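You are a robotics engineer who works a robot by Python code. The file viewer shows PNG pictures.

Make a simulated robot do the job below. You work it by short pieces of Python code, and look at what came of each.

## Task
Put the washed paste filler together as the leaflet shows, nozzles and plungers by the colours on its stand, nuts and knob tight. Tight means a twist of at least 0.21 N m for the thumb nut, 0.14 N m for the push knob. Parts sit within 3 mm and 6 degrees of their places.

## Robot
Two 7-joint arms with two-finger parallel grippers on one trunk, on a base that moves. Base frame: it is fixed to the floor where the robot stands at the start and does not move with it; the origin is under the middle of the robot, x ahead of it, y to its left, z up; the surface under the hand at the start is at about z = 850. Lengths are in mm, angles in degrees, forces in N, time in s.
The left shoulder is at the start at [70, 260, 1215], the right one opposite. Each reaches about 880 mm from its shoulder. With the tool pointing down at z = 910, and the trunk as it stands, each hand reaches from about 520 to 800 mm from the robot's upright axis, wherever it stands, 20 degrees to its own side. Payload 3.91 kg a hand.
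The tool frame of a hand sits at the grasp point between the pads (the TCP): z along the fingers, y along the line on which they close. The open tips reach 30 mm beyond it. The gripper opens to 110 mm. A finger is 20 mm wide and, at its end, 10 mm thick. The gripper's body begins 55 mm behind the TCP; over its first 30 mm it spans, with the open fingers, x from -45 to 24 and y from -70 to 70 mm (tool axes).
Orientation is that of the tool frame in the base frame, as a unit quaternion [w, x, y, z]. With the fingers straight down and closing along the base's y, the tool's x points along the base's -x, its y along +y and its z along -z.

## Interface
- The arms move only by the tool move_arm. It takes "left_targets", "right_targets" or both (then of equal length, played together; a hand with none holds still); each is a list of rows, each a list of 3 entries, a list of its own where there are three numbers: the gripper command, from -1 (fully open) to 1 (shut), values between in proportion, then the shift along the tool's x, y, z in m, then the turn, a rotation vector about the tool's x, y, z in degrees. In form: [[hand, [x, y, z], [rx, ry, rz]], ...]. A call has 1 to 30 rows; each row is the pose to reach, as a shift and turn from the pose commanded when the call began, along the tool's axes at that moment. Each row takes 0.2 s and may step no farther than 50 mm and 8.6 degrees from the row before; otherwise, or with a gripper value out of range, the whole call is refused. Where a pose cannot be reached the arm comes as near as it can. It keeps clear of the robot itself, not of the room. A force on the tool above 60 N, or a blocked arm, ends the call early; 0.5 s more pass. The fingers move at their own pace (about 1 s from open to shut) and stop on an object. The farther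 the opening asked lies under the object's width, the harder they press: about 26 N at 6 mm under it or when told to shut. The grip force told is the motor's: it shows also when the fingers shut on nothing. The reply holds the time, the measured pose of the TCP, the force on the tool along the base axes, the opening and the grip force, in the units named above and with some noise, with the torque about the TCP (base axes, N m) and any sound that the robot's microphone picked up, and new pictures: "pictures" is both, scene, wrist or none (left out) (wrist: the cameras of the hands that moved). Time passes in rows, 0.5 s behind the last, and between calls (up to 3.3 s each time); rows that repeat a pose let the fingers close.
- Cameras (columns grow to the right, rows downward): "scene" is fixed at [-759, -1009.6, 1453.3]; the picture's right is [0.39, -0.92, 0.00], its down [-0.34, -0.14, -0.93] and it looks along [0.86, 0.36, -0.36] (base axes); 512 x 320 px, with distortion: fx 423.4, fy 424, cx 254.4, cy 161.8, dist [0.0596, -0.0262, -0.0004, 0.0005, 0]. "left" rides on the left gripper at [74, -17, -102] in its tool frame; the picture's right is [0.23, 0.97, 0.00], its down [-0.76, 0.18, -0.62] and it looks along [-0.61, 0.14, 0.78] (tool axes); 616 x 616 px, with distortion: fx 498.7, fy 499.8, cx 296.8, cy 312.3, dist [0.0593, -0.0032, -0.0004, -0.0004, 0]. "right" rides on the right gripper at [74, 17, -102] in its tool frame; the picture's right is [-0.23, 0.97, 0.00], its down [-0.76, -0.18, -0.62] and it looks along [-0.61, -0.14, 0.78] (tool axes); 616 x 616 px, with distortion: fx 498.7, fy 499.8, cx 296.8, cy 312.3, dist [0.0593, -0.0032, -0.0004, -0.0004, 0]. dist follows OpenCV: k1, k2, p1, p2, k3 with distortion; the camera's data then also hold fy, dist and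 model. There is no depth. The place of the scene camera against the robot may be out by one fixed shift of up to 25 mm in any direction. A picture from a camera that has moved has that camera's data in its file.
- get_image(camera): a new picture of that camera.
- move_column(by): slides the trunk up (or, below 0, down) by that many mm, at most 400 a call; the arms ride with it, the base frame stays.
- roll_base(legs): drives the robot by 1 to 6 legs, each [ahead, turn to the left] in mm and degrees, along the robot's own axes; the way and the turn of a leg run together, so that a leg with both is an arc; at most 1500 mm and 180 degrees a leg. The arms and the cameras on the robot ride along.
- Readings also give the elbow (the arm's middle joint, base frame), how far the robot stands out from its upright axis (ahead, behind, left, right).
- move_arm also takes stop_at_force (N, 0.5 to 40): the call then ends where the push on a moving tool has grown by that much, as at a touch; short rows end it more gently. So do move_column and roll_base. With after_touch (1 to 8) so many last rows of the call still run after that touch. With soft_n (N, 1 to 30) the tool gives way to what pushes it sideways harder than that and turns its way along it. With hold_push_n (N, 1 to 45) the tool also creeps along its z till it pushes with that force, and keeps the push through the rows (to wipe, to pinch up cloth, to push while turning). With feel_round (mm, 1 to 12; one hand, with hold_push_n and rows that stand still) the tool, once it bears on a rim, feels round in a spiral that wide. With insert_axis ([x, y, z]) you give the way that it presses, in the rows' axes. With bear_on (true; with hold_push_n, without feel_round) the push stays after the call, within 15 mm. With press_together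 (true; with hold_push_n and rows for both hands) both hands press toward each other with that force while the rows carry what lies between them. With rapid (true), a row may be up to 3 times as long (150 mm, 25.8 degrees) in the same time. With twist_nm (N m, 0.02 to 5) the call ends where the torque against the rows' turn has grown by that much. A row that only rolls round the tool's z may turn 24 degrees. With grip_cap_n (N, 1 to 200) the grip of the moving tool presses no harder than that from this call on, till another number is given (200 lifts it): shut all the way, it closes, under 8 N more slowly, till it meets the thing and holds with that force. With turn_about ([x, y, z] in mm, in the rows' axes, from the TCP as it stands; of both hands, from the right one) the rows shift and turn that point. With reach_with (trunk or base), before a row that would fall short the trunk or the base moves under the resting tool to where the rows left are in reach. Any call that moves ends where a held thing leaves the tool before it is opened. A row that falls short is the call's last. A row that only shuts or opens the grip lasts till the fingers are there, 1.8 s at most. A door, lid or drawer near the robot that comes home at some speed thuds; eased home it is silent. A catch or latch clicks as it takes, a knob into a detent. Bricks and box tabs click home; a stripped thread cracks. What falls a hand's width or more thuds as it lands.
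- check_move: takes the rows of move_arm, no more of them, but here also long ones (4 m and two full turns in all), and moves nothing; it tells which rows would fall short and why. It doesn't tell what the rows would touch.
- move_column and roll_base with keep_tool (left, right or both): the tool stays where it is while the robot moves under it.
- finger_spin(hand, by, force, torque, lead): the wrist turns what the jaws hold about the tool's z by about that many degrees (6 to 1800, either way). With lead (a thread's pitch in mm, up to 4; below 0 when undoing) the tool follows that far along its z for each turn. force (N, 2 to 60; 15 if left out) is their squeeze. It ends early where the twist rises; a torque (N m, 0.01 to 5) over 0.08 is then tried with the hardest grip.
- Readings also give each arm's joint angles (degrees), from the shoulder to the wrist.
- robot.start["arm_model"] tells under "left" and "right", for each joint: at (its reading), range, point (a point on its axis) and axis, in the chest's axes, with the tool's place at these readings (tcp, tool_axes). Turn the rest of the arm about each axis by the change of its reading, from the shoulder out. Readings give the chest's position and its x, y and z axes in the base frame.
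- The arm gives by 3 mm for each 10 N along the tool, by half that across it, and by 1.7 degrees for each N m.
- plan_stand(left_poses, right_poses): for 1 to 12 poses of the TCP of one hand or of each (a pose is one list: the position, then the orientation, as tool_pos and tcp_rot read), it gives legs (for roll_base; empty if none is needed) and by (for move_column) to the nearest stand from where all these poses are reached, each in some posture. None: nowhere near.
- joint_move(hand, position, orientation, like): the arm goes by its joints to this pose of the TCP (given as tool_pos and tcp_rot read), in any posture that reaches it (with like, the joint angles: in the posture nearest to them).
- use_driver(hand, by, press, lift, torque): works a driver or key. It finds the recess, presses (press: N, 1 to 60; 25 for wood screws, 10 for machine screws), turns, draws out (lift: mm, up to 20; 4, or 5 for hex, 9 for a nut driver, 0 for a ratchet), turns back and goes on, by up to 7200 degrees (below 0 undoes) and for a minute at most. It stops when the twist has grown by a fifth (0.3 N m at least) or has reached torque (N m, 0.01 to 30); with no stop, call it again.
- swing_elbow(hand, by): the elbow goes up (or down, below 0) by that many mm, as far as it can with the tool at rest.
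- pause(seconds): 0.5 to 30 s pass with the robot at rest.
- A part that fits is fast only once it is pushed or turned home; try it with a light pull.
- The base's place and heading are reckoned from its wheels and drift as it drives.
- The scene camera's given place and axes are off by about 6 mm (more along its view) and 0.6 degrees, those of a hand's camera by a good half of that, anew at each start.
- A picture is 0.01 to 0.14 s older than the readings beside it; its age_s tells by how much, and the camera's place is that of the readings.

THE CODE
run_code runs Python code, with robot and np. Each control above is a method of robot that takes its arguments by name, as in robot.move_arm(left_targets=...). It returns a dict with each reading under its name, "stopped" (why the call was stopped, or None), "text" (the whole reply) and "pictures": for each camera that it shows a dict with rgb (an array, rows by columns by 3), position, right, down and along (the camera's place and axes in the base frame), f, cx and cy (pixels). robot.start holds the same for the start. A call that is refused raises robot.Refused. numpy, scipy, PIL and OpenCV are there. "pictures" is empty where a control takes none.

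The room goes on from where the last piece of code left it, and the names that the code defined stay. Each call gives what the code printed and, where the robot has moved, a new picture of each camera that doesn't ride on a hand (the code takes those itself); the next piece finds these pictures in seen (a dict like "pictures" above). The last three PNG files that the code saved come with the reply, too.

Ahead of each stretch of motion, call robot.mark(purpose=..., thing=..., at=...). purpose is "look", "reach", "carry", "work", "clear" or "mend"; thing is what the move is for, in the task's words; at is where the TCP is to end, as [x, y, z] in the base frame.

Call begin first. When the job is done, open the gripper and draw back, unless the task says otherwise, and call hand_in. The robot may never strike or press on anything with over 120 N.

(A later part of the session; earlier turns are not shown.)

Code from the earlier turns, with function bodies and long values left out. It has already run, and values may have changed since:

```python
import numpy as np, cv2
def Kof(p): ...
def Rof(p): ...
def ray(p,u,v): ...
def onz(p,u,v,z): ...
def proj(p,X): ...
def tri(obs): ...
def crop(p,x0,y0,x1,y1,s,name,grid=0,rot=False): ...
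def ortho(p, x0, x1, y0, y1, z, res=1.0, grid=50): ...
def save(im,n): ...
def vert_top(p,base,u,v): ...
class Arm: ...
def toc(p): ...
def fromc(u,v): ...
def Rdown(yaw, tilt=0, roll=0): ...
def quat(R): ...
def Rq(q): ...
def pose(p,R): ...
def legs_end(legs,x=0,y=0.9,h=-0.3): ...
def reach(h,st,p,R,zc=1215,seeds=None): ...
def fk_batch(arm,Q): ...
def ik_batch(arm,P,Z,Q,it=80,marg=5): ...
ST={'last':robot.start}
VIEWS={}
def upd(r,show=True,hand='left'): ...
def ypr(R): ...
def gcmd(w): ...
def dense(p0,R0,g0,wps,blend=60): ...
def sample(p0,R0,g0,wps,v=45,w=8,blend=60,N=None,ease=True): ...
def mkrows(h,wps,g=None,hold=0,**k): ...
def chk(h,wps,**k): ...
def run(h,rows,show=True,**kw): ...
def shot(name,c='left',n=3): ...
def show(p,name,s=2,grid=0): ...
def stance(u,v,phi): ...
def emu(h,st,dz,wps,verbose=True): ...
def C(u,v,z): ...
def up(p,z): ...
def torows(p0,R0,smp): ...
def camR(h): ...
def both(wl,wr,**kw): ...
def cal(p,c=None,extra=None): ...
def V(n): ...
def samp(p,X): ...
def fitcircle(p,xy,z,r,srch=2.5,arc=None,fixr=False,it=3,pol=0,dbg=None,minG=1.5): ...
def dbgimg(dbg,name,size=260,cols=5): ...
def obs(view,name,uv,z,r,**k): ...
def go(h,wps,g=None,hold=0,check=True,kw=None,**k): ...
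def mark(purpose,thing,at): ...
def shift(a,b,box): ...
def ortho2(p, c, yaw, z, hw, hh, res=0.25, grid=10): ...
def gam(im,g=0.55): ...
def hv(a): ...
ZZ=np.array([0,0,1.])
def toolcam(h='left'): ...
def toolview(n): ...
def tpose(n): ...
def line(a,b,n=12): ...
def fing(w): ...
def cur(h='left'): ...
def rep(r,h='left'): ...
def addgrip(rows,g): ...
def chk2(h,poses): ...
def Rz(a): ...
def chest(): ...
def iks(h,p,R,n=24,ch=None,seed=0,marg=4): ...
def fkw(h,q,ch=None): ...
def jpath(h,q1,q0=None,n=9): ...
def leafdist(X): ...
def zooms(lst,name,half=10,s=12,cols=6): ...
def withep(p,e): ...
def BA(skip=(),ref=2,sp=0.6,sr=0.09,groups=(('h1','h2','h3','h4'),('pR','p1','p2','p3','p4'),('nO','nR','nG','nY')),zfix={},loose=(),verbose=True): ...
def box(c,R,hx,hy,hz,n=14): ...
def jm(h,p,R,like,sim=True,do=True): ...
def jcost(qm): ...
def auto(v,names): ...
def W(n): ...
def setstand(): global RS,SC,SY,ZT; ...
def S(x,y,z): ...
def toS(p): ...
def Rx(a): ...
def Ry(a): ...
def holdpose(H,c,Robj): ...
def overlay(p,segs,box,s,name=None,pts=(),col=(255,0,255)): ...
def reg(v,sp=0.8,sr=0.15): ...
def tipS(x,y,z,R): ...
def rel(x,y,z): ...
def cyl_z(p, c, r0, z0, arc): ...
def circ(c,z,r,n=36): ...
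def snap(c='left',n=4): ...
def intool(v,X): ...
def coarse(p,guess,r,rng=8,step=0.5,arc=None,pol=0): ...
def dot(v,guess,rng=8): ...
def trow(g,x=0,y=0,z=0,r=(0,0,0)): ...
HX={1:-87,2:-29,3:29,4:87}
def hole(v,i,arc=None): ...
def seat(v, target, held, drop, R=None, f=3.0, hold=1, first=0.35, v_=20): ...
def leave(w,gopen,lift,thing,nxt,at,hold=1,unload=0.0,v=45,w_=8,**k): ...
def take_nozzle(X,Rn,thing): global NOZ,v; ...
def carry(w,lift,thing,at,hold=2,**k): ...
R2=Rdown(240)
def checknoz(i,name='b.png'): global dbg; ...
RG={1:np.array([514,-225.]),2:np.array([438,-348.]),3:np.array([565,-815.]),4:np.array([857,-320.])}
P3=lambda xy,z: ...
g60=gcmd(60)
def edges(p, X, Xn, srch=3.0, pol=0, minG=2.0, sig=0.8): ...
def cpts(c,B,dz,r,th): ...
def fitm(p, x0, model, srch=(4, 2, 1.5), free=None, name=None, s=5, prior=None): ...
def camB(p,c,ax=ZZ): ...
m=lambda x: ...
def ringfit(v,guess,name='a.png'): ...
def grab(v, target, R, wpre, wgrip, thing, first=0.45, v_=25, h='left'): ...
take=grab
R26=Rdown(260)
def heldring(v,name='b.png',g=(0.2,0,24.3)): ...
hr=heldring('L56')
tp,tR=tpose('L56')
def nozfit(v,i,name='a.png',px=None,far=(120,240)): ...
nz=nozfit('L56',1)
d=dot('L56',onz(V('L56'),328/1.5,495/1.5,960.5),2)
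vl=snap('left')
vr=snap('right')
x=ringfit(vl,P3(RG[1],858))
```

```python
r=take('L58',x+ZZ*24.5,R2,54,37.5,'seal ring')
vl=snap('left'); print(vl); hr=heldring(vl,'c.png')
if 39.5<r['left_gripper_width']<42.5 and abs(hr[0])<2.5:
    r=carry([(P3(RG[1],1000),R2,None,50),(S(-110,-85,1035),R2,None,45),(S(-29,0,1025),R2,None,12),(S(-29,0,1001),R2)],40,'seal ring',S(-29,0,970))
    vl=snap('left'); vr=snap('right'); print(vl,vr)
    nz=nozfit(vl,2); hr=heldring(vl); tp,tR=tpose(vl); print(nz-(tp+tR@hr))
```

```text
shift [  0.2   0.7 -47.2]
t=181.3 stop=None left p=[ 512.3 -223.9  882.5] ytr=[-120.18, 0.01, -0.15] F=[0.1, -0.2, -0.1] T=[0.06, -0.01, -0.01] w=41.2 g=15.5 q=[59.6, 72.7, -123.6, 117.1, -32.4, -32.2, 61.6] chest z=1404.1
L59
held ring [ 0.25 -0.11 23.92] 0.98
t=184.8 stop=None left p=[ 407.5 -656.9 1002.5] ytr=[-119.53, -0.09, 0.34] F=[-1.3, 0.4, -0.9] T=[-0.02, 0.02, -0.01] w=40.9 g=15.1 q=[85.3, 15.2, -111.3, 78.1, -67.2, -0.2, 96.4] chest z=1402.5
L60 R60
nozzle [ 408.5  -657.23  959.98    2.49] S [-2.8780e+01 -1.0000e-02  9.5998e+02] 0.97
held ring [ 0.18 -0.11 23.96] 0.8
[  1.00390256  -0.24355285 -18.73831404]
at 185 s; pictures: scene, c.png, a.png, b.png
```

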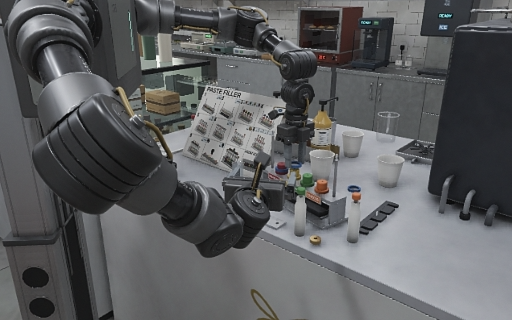

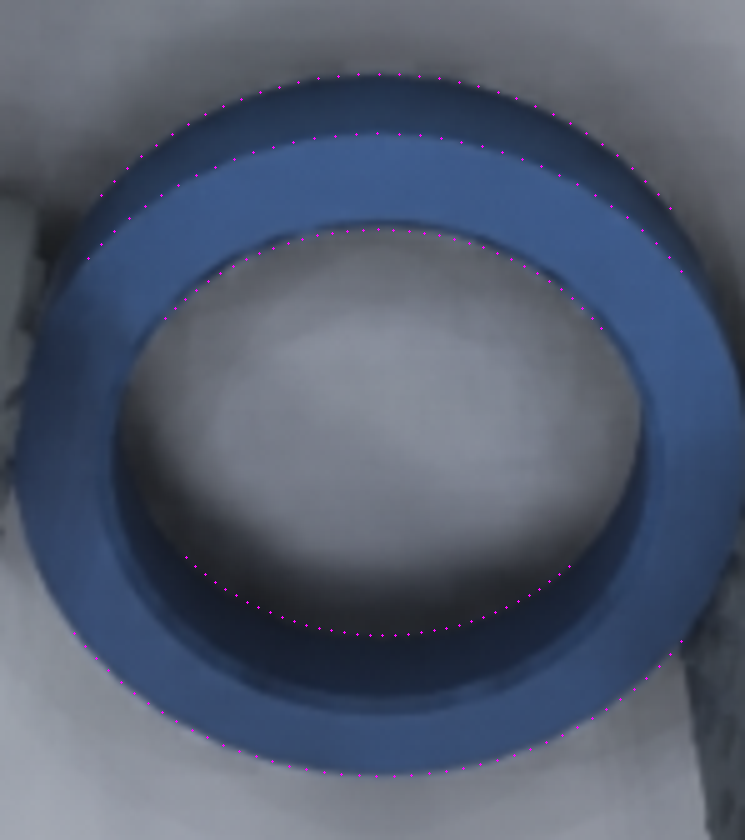

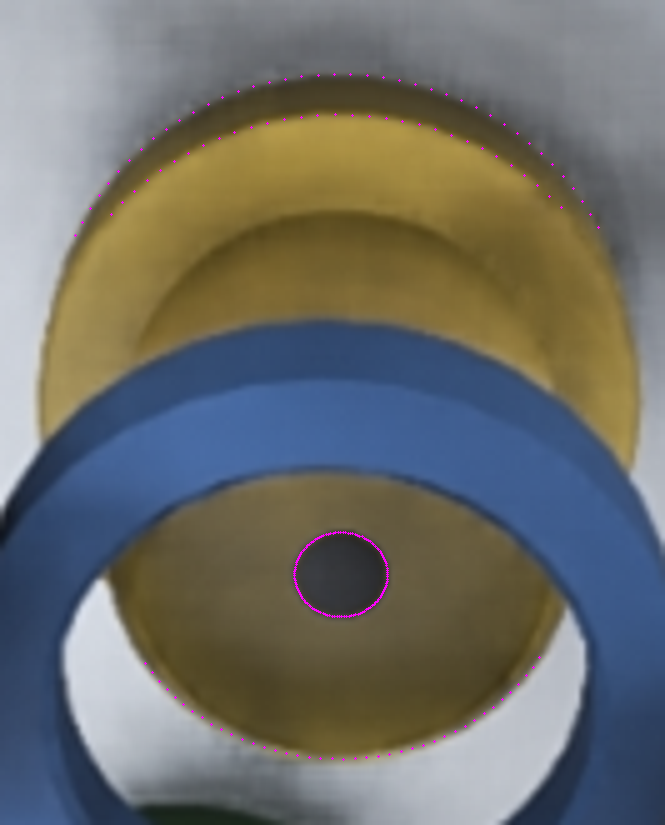

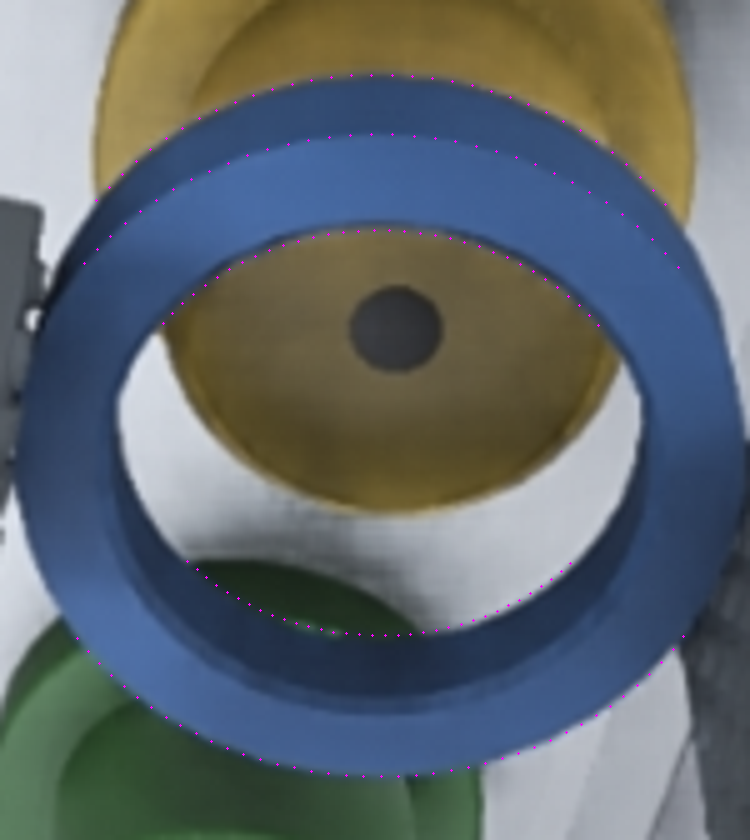

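```python
r=seat('L60',nz,hr,14.1+1.0,f=3.0,first=0.2)
vl=snap('left'); vr=snap('right'); print(vl,vr)
crop(VIEWS[vl],150,100,450,400,2.5,'a.png'); crop(VIEWS[vr],250,100,450,230,5,'b.png')
# earlier views that show the far ring
X4=P3(RG[4],858); out=[]
for n,p in VIEWS.items():
    if p.get('epoch')==2 or True:
        try: q=W(n)
        except Exception as e: continue
        c=(X4-np.array(q['position']))@np.array(q['along'])
        if c>0:
            u=proj(q,X4)[0]
            if 0<u[0]<616 and 0<u[1]<400: out.append((n,p.get('epoch'),u.round().tolist(),np.round(q['position']).tolist()))
for o in out: print(o)
```

```text
shift [  1.   -0.2 -18.7]
t=187.0 stop=stopped in row 5 (left hand): the force on the tool changed by as much as was asked; the commanded pose now lies on the row's line, as far along as the tool got left p=[ 409.  -658.5  970.9] ytr=[-119.61, -0.18, 0.19] F=[-1.2, 0.3, 0.5] T=[-0.01, 0.0, 0.0] w=40.9 g=15.4 q=[82.5, 13.7, -113.9, 73.8, -63.6, -0.3, 94.3] chest z=1403.0
   >> ["stopped in row 5 (left hand): the force on the tool changed by as much as was asked; the commanded pose now lies on the row's line, as far along as the tool got"]
L61 R61
('S0', 0, [254.0, 143.0], [-745.0, -1021.0, 1453.0])
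('L0', 0, [3.0, 344.0], [383.0, -79.0, 1302.0])
('S1', 1, [253.0, 142.0], [-759.0, -1010.0, 1453.0])
('R3', 2, [358.0, 230.0], [-98.0, -792.0, 1131.0])
('R4', 2, [357.0, 226.0], [-98.0, -792.0, 1131.0])
('R4b', 2, [357.0, 227.0], [-98.0, -792.0, 1130.0])
('L5', 2, [298.0, 321.0], [882.0, 64.0, 1210.0])
('R5', 2, [357.0, 227.0], [-98.0, -792.0, 1130.0])
('S8', 2, [253.0, 142.0], [-759.0, -1010.0, 1453.0])
('R13', 2, [357.0, 227.0], [-98.0, -793.0, 1131.0])
('R17', 2, [274.0, 189.0], [143.0, -683.0, 1190.0])
('R19', 2, [273.0, 186.0], [141.0, -685.0, 1188.0])
('R20', 2, [218.0, 122.0], [-83.0, -754.0, 1177.0])
('R21', 2, [218.0, 122.0], [-81.0, -756.0, 1177.0])
('R22', 2, [218.0, 122.0], [-81.0, -755.0, 1177.0])
('R23', 2, [218.0, 122.0], [-81.0, -755.0, 1177.0])
('R24', 2, [216.0, 124.0], [-80.0, -756.0, 1177.0])
('R25', 2, [218.0, 122.0], [-80.0, -755.0, 1177.0])
('R26', 2, [218.0, 122.0], [-81.0, -755.0, 1177.0])
('R27', 2, [218.0, 122.0], [-80.0, -755.0, 1177.0])
('R28', 2, [218.0, 122.0], [-80.0, -755.0, 1177.0])
('R29', 2, [218.0, 122.0], [-80.0, -755.0, 1177.0])
('R30', 2, [217.0, 124.0], [-80.0, -755.0, 1177.0])
('L34', 2, [238.0, 346.0], [433.0, -531.0, 1141.0])
('R34', 2, [217.0, 124.0], [-80.0, -756.0, 1177.0])
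('R35', 2, [217.0, 124.0], [-80.0, -755.0, 1177.0])
('R36', 2, [218.0, 122.0], [-82.0, -754.0, 1178.0])
('S36', 2, [253.0, 142.0], [-759.0, -1010.0, 1453.0])
('R41', 2, [217.0, 123.0], [-81.0, -755.0, 1176.0])
('R46', 2, [217.0, 124.0], [-81.0, -755.0, 1176.0])
('R50', 2, [216.0, 124.0], [-81.0, -756.0, 1177.0])
('R51', 2, [216.0, 124.0], [-81.0, -755.0, 1177.0])
('R52', 2, [216.0, 124.0], [-81.0, -755.0, 1177.0])
('R53', 2, [217.0, 124.0], [-81.0, -755.0, 1178.0])
('R55', 2, [217.0, 124.0], [-81.0, -755.0, 1178.0])
('R56', 2, [217.0, 124.0], [-81.0, -755.0, 1178.0])
('R57', 2, [217.0, 124.0], [-81.0, -755.0, 1178.0])
('R58', 2, [217.0, 124.0], [-81.0, -755.0, 1178.0])
('R60', 2, [217.0, 124.0], [-81.0, -755.0, 1178.0])
('R61', 2, [217.0, 124.0], [-81.0, -755.0, 1178.0])
at 187 s; pictures: scene, a.png, b.png
```

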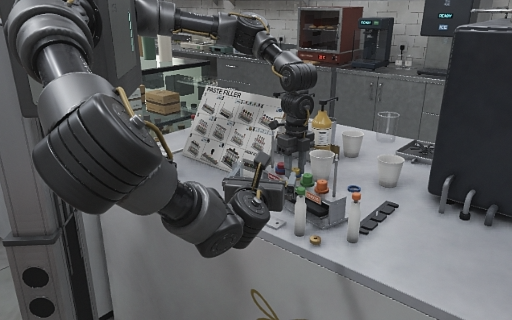

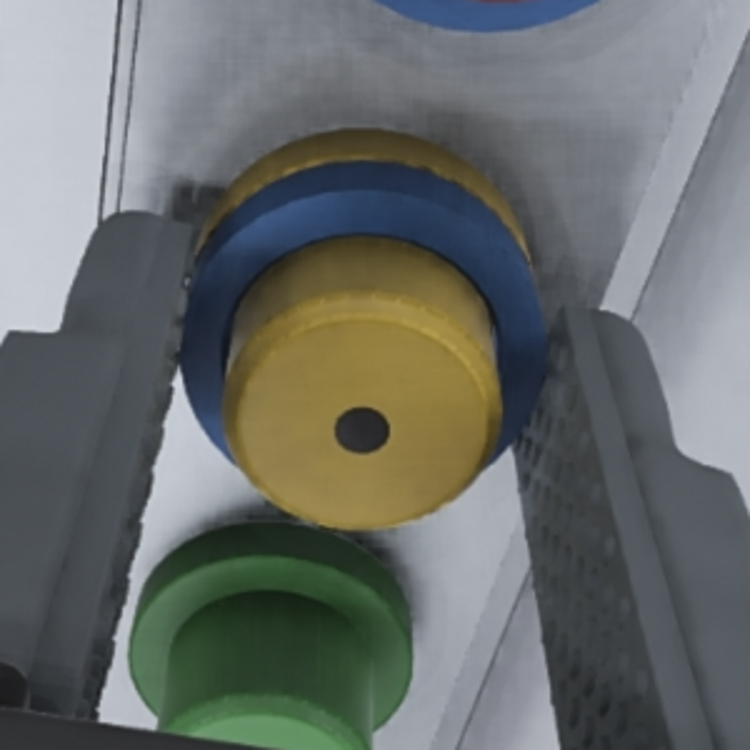

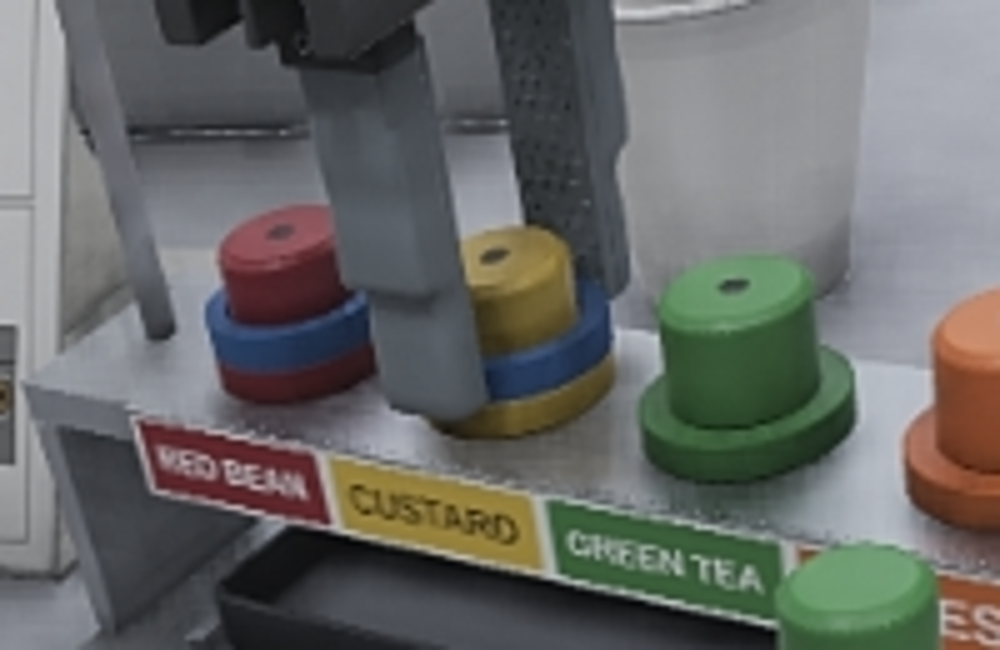

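```python
show(VIEWS['L5'],'a.png',1.6,grid=50)
for n in ('L4','L6','L7','L8','L9','L10','L11','L12'):
    if n in VIEWS: print(n,np.round(VIEWS[n]['position']),np.round(VIEWS[n]['along'],2))
crop(VIEWS['L5'],200,200,460,420,4,'b.png',grid=20)
```

```text
L4 [ 679.  -27. 1160.] [-0.62  0.01 -0.78]
L6 [ 771.  -22. 1033.] [ 0.74 -0.23 -0.64]
L7 [784. -26. 973.] [ 0.73 -0.23 -0.64]
L8 [784. -26. 973.] [ 0.73 -0.23 -0.64]
L9 [ 790.   30. 1004.] [ 0.82 -0.35 -0.45]
L10 [799.  29. 948.] [ 0.82 -0.36 -0.45]
L11 [799.  29. 948.] [ 0.82 -0.36 -0.45]
L12 [ 773.   46. 1037.] [ 0.82 -0.36 -0.45]
at 187 s; pictures: a.png, b.png
```

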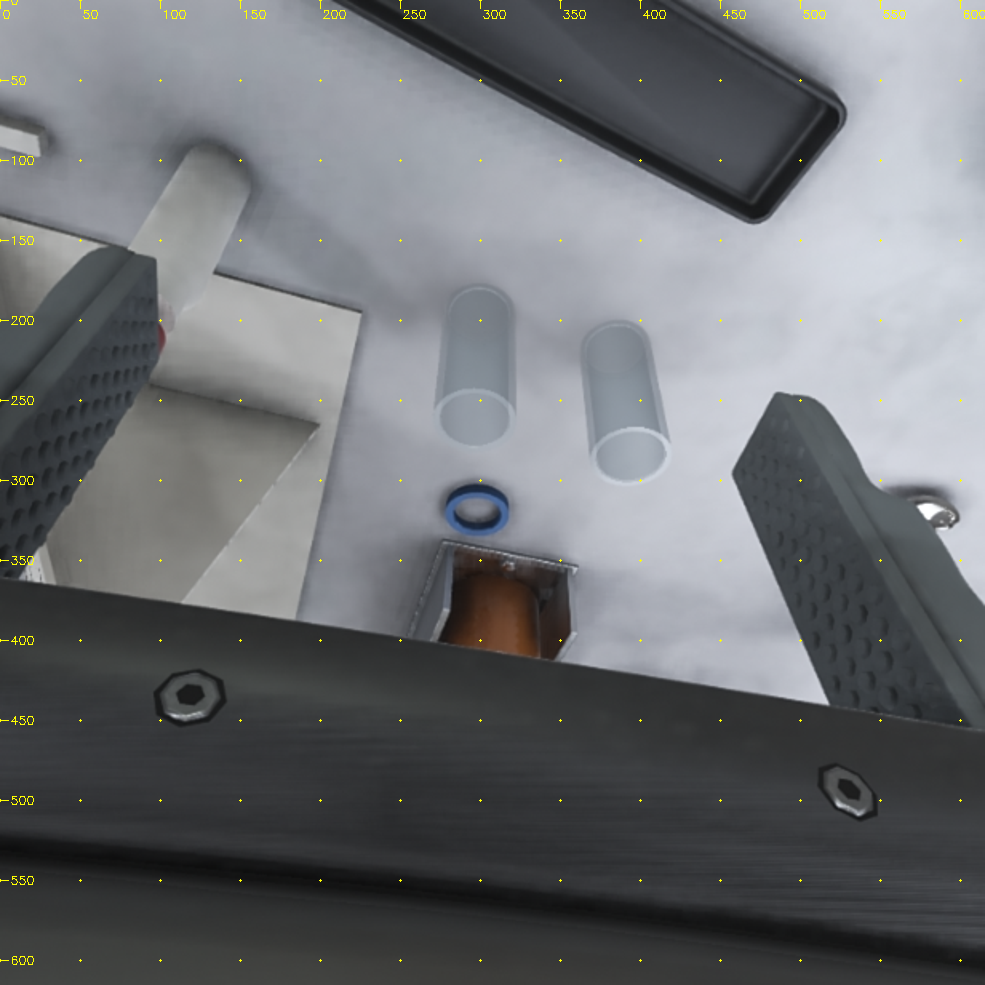

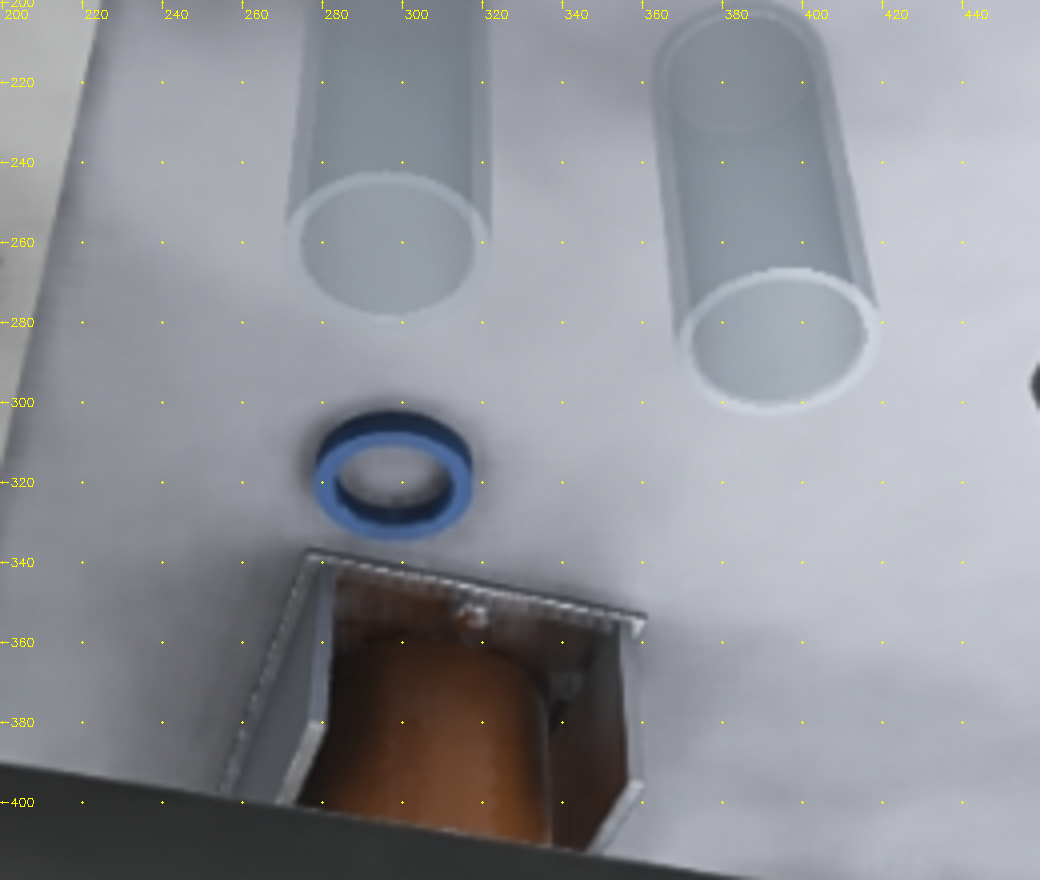

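```python
p=W('L5')
for nm,(u,v,z) in dict(ring=(298,321,858.5),c1=(277,338,853),c2=(361,354,853),bot=(308,358,855),t3=(296.5,261,935),t4=(394,284.5,935),foot=(225,194,853),foot2=(185,388,853)).items():
    X=onz(p,u,v,z); print(nm,X.round(1),toc(X).round(1))
sc=grab('scene',8); crop(sc,190,70,360,190,6,'a.png',grid=10)
crop(VIEWS['R61'],200,0,480,150,3.6,'b.png',grid=20)
show(VIEWS['R17'],'c.png',1.5,grid=50)
```

```text
ring [ 856.9 -320.1  858.5] [-44.4 522.7]
c1 [ 832.2 -353.6  853. ] [-83.8 509.4]
c2 [ 925.9 -381.8  853. ] [-82.2 607.2]
bot [ 865.7 -386.5  855. ] [-105.   551.2]
t3 [ 863.9 -172.4  935. ] [ 98.4 484.4]
t4 [ 936.2 -196.6  935. ] [ 97.3 560.7]
foot [ 801.7 -169.   853. ] [ 82.8 424.1]
foot2 [ 710.4 -448.6  853. ] [-211.4  422.1]
at 187 s; pictures: a.png, b.png, c.png
```

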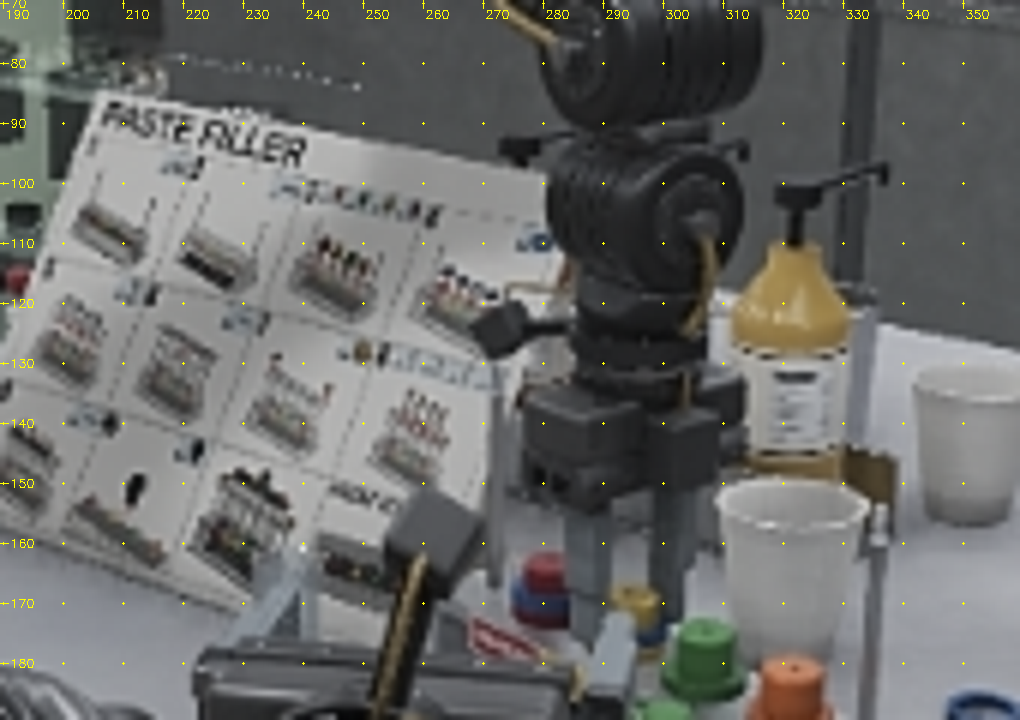

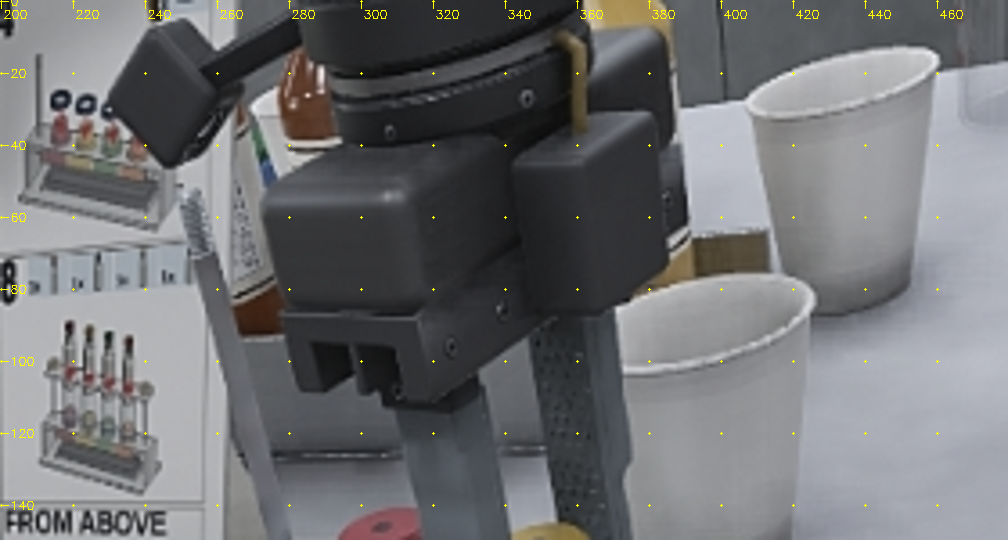

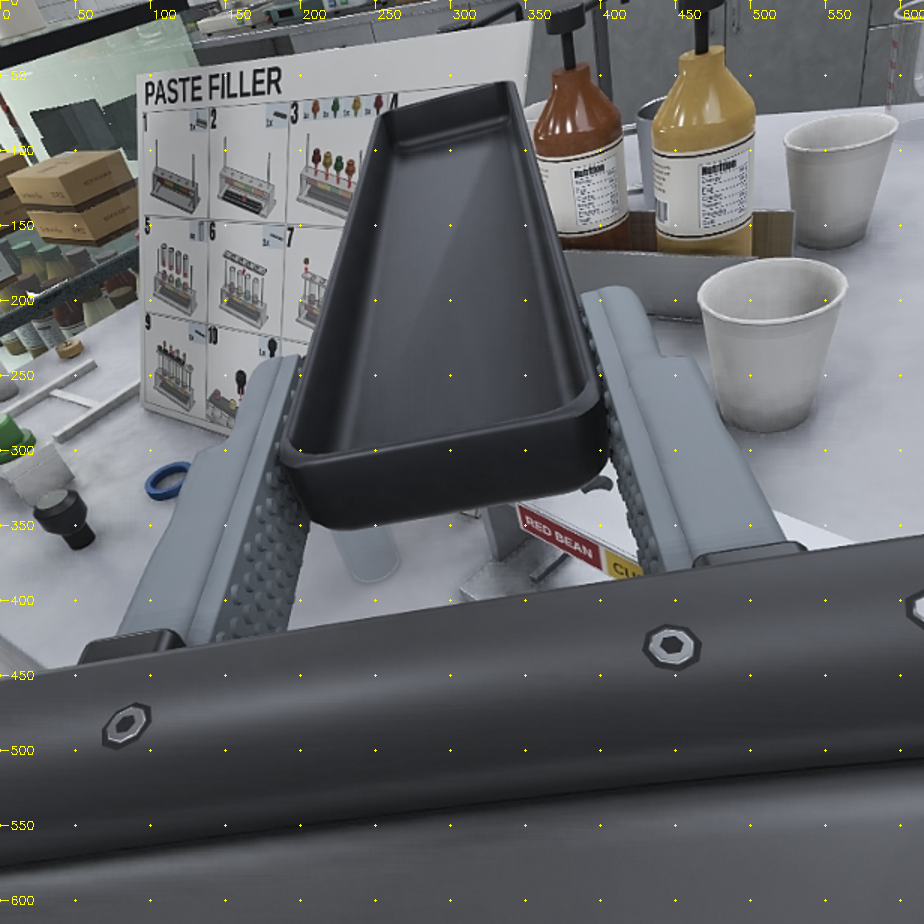

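```python
def armclear(h,q,ch=None):
    p,R,Ps,As=fkw(h,q,ch); out=[]
    for a,b,rad in ((1,3,55),(3,4,45),(4,5,50),(5,6,45)):
        out.append(min(leafdist(Ps[a]+(Ps[b]-Ps[a])*f) for f in np.linspace(0,1,25))-rad)
    return np.round(out),Ps
c0,A0=chest()
for cz in (1200,1250,1300,1340):
    for yaw in (252,275):
        ch=(np.r_[c0[:2],cz],A0); sols=iks('left',P3(RG[4],882),Rdown(yaw,8),n=60,ch=ch)
        sols=[s for s in sols if s[1][0]>0]
        sols.sort(key=lambda s:fkw('left',s[1],ch)[2][3][2])
        print('chest',cz,'yaw',yaw,len(sols))
        for m_,q in sols[::max(1,len(sols)//6)]:
            cl,Ps=armclear('left',q,ch); print('   ',q.round(),round(m_),'elbow',toc(Ps[3]).round(),Ps[3][2].round(),cl)
```

```text
chest 1200 yaw 252 27
    [ 83.  63. -92.  36. -80.  13.  18.] 4 elbow [ 14. 288.] 1175.0 [ 44.  -0.  99. 116.]
    [  87.   64. -103.   40.  -76.   18.   22.] 8 elbow [ 18. 287.] 1183.0 [ 49.   4.  96. 116.]
    [ 90.  40. 114.  36.  80.  13. 146.] 4 elbow [-79. 300.] 1189.0 [ 43.   7.  95. 116.]
    [ 95.  41. 123.  43.  72.  22. 139.] 12 elbow [-81. 300.] 1205.0 [ 55.  14.  85. 116.]
    [ 104.   64. -140.   52.  -57.   33.   40.] 7 elbow [ 24. 286.] 1221.0 [ 77.  18.  77. 116.]
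    [101.  42. 134.  51.  58.  32. 126.] 13 elbow [-77. 299.] 1232.0 [ 78.  21.  70. 116.]
    [106.  43. 141.  56.  46.  37. 116.] 6 elbow [-68. 297.] 1250.0 [ 94.  23.  61. 116.]
chest 1200 yaw 275 26
    [ 79.  68. -85.  45. -78.   6.  45.] 6 elbow [ 41. 280.] 1171.0 [ 49.  -4.  87. 106.]
    [ 84.  68. -94.  47. -75.  10.  48.] 9 elbow [ 42. 280.] 1180.0 [ 53.   1.  85. 106.]
    [ 89.  36. 107.  44.  80.   4. 166.] 4 elbow [-109.  299.] 1188.0 [ 43.   7.  87. 106.]
    [  94.   68. -114.   52.  -67.   18.   55.] 17 elbow [ 43. 280.] 1199.0 [ 65.  10.  78. 106.]
    [ 106.   66. -140.   58.  -55.   27.   66.] 7 elbow [ 39. 280.] 1226.0 [ 84.  18.  66. 106.]
    [102.  39. 130.  57.  57.  26. 146.] 17 elbow [-95. 298.] 1241.0 [ 85.  23.  62. 106.]
    [109.  41. 141.  62.  40.  33. 134.] 6 elbow [-76. 295.] 1265.0 [108.  24.  50. 106.]
chest 1250 yaw 252 40
    [  38.   32.   47.   59.   -4. -107.  -96.] 8 elbow [-69. 221.] 1017.0 [ 34. -44.  52. 116.]
    [  46.   36.   24.   41.   63. -104. -150.] 11 elbow [-76. 251.] 1063.0 [ 27. -43.  80. 116.]
    [ 79.  45. 116.  19.  80.   7. 157.] 4 elbow [-46. 294.] 1190.0 [ 48.   9. 100. 116.]
    [ 77.  61. -95.  32. -73.  18.  18.] 11 elbow [ -1. 289.] 1198.0 [ 58.  13.  97. 116.]
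    [ 86.  43. 130.  35.  70.  22. 141.] 14 elbow [-66. 299.] 1214.0 [ 63.  19.  86. 116.]
    [ 92.  43. 138.  44.  59.  29. 130.] 9 elbow [-69. 300.] 1235.0 [ 79.  24.  74. 116.]
    [ 94.  44. 143.  47.  53.  33. 124.] 4 elbow [-67. 300.] 1245.0 [ 88.  26.  69. 116.]
chest 1250 yaw 275 37
    [  36.   30.   45.   63.    2. -106.  -77.] 9 elbow [-71. 212.] 1007.0 [ 37. -44.  45. 106.]
    [  41.   35.   26.   49.   60. -105. -123.] 10 elbow [-72. 238.] 1042.0 [ 29. -44.  69. 106.]
    [ 67.  64. -71.  38. -76.   1.  39.] 8 elbow [ 26. 280.] 1185.0 [ 56.   4.  89. 106.]
    [ 74.  65. -89.  43. -70.  11.  46.] 14 elbow [ 30. 281.] 1200.0 [ 65.  12.  85. 106.]
    [  87.   66. -117.   50.  -58.   22.   58.] 26 elbow [ 32. 283.] 1227.0 [ 83.  22.  74. 106.]
    [ 95.  40. 136.  52.  55.  24. 147.] 11 elbow [-87. 300.] 1250.0 [ 92.  28.  64. 106.]
    [ 98.  42. 142.  55.  46.  28. 140.] 5 elbow [-79. 300.] 1263.0 [104.  29.  57. 106.]
chest 1300 yaw 252 30
    [ 36.  32.  48.  51.  -5. -99. -95.] 16 elbow [-65. 216.] 1061.0 [ 58. -45.  45. 116.]
    [  40.   32.   38.   46.   34.  -97. -127.] 18 elbow [-78. 227.] 1076.0 [ 54. -43.  55. 116.]
    [  70.   52. -101.   17.  -67.   29.   15.] 15 elbow [-47. 288.] 1207.0 [ 65.  16.  94. 116.]
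    [  70.   52. -101.   17.  -67.   29.   15.] 15 elbow [-46. 288.] 1208.0 [ 65.  16.  94. 116.]
    [ 75.  47. 143.  22.  66.  26. 145.] 4 elbow [-36. 288.] 1213.0 [ 69.  15.  83. 115.]
    [  77.   59. -119.   37.  -53.   33.   34.] 28 elbow [ -8. 288.] 1236.0 [ 87.  26.  80. 115.]
chest 1300 yaw 275 43
    [ 34.  30.  50.  56. -11. -98. -68.] 17 elbow [-66. 207.] 1050.0 [ 61. -42.  38. 106.]
    [  47.   32.   38.   38.   61.  -88. -132.] 23 elbow [-96. 246.] 1104.0 [ 50. -41.  66. 106.]
    [ 62.  58. -70.  26. -71.   4.  32.] 13 elbow [ -4. 281.] 1206.0 [ 69.  16.  89. 106.]
    [ 78.  41. 127.  32.  67.  11. 168.] 4 elbow [-72. 293.] 1224.0 [ 75.  24.  82. 106.]
    [ 83.  42. 140.  41.  57.  21. 154.] 7 elbow [-74. 297.] 1246.0 [ 91.  29.  69. 106.]
    [ 85.  42. 142.  43.  54.  23. 151.] 5 elbow [-74. 297.] 1251.0 [ 95.  29.  66. 106.]
    [  88.   61. -142.   51.  -34.   32.   76.] 5 elbow [  9. 289.] 1270.0 [115.  30.  58. 106.]
chest 1340 yaw 252 31
    [  36.   32.   46.   43.    4.  -91. -103.] 24 elbow [-66. 217.] 1103.0 [ 75. -44.  41. 116.]
    [  40.   32.   43.   39.   27.  -89. -124.] 26 elbow [-79. 228.] 1117.0 [ 71. -41.  48. 116.]
    [ 49.  49.  17.   7. -53. -61. -46.] 5 elbow [-12. 269.] 1204.0 [ 77. -15.  56. 116.]
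    [  66.   49. -115.   16.  -53.   42.   28.] 14 elbow [-56. 280.] 1219.0 [ 79.  15.  79. 116.]
    [  66.   50. -115.   17.  -53.   41.   29.] 15 elbow [-55. 280.] 1220.0 [ 79.  15.  79. 116.]
    [  68.   52. -117.   22.  -50.   40.   32.] 20 elbow [-43. 282.] 1229.0 [ 85.  20.  77. 116.]
    [  77.   56. -143.   40.  -25.   42.   58.] 4 elbow [-19. 288.] 1266.0 [112.  27.  60. 116.]
chest 1340 yaw 275 32
    [ 33.  31.  49.  48. -11. -90. -67.] 25 elbow [-60. 206.] 1090.0 [ 79. -44.  32. 106.]
    [  45.   30.   45.   36.   48.  -82. -121.] 33 elbow [-95. 237.] 1131.0 [ 69. -43.  52. 106.]
    [ 51.  51.  -3.   7. -62. -44.  -9.] 5 elbow [-17. 273.] 1213.0 [ 79.  -1.  61. 106.]
    [ 63.  51. -91.  16. -62.  23.  37.] 14 elbow [-47. 280.] 1222.0 [ 81.  21.  83. 106.]
    [ 69.  45. 143.  21.  61.  20. 167.] 4 elbow [-41. 281.] 1228.0 [ 84.  20.  73. 105.]
    [ 64.  55. -96.  25. -58.  23.  45.] 23 elbow [-24. 280.] 1232.0 [ 88.  25.  79. 106.]
    [  75.   58. -129.   42.  -36.   32.   71.] 18 elbow [ -4. 286.] 1266.0 [113.  29.  59. 106.]
at 187 s; pictures: none, as the robot has not moved
```

```python
crop(VIEWS['R17'],70,0,380,90,3.3,'a.png',grid=20)
p=W('S36'); p=dict(p); p['rgb']=sc['rgb']
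r=ST['last']; segs=[]
for h in ('left','right'):
    P,R,Ps,As=fkw(h,np.array(r[h+'_joint angles']))
    for a,b in ((1,3),(3,4),(4,5),(5,6)): segs.append(line(Ps[a],Ps[b],20))
    for i in (3,4,5): segs.append(line(Ps[i]-As[i]*50,Ps[i]+As[i]*50,11))
segs.append(line(C(84,370,1120),C(-340,370,1120),40))
overlay(p,segs,(100,0,340,160),4.2,'b.png'); overlay(p,segs,(0,40,300,280),3.3,'c.png')
```

```text
at 187 s; pictures: a.png, b.png, c.png
```

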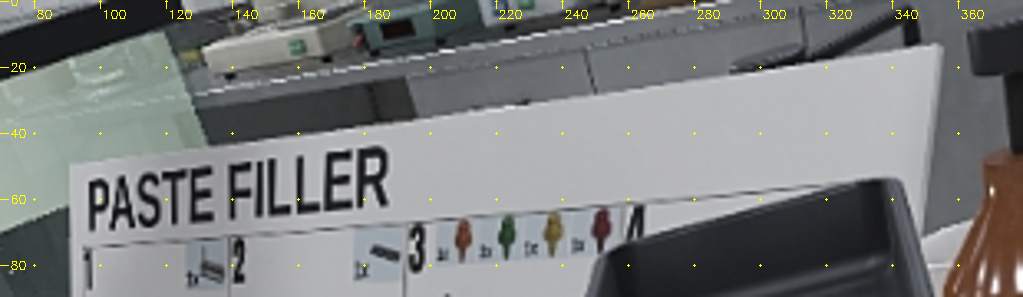

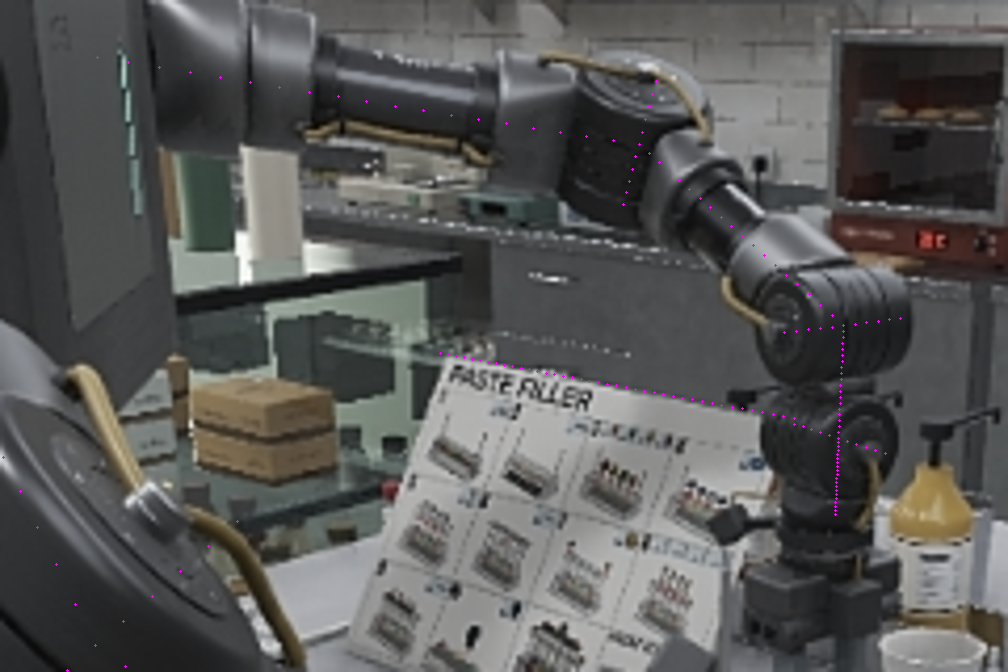

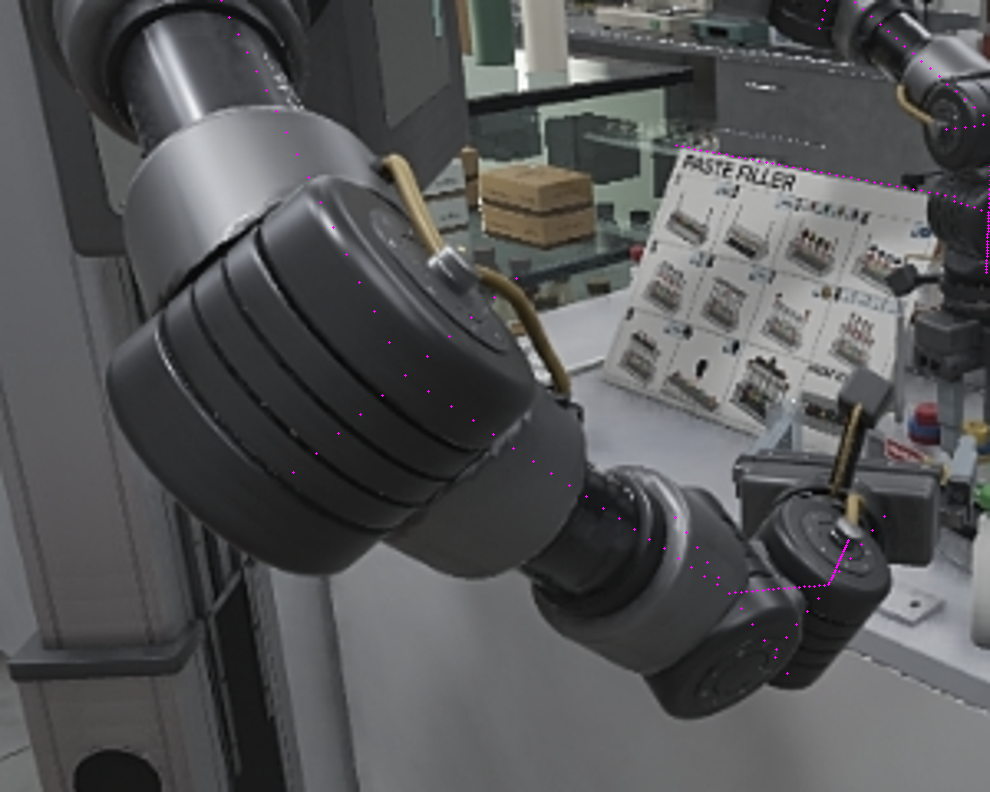

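```python
X,res=tri([(W('R17'),90.8,49.3),(W('S36'),205.6,84.5)]); print(X,toc(X),res)
X,res=tri([(W('R17'),353.5,13.3),(W('S36'),286.3,99.5)]); print(X,toc(X),res)
crop(seen['scene'],190,70,360,190,6,'a.png',grid=10)
for n in ('L0','L1','L2','L3','L4'):
    if n in VIEWS: print(n,VIEWS[n]['epoch'],np.round(W(n)['position']),proj(W(n),[C(84,370,1120),C(-340,370,1120)]).round())
segs=[line(C(84,370,1120),C(-340,370,1120),40),line(C(84,370,1120),C(84,238,850),40),line(C(-340,370,1120),C(-340,238,850),40)]
overlay(W('R17'),segs,(60,0,400,320),2.8,'b.png'); overlay(W('R3'),segs,(200,0,520,320),2.8,'c.png')
```

```text
[ 784.14850423 -138.96438989 1111.90394922] [106.02104845 398.27784439] [array([-0.1,  2.1]), array([ 0.3, -0.6])]
[ 576.72977454 -565.03975825 1126.67777736] [-362.94669438  330.21900854] [array([-4.3, -2.4]), array([0.9, 0.7])]
L0 0 [ 383.  -79. 1302.] [[   71.   531.]
 [-1182.   249.]]
L1 1 [ -60. -611. 1302.] [[ 2.46905093e+13 -8.02455544e+12]
 [ 2.23200000e+03  2.67000000e+02]]
L2 2 [ 111. -603. 1302.] [[2506.  155.]
 [ 992.  510.]]
L3 2 [ 176. -662. 1211.] [[887. 822.]
 [419. 749.]]
L4 2 [ 679.  -29. 1159.] [[ 64298. -44452.]
 [-66944.   -486.]]
at 187 s; pictures: a.png, b.png, c.png
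```

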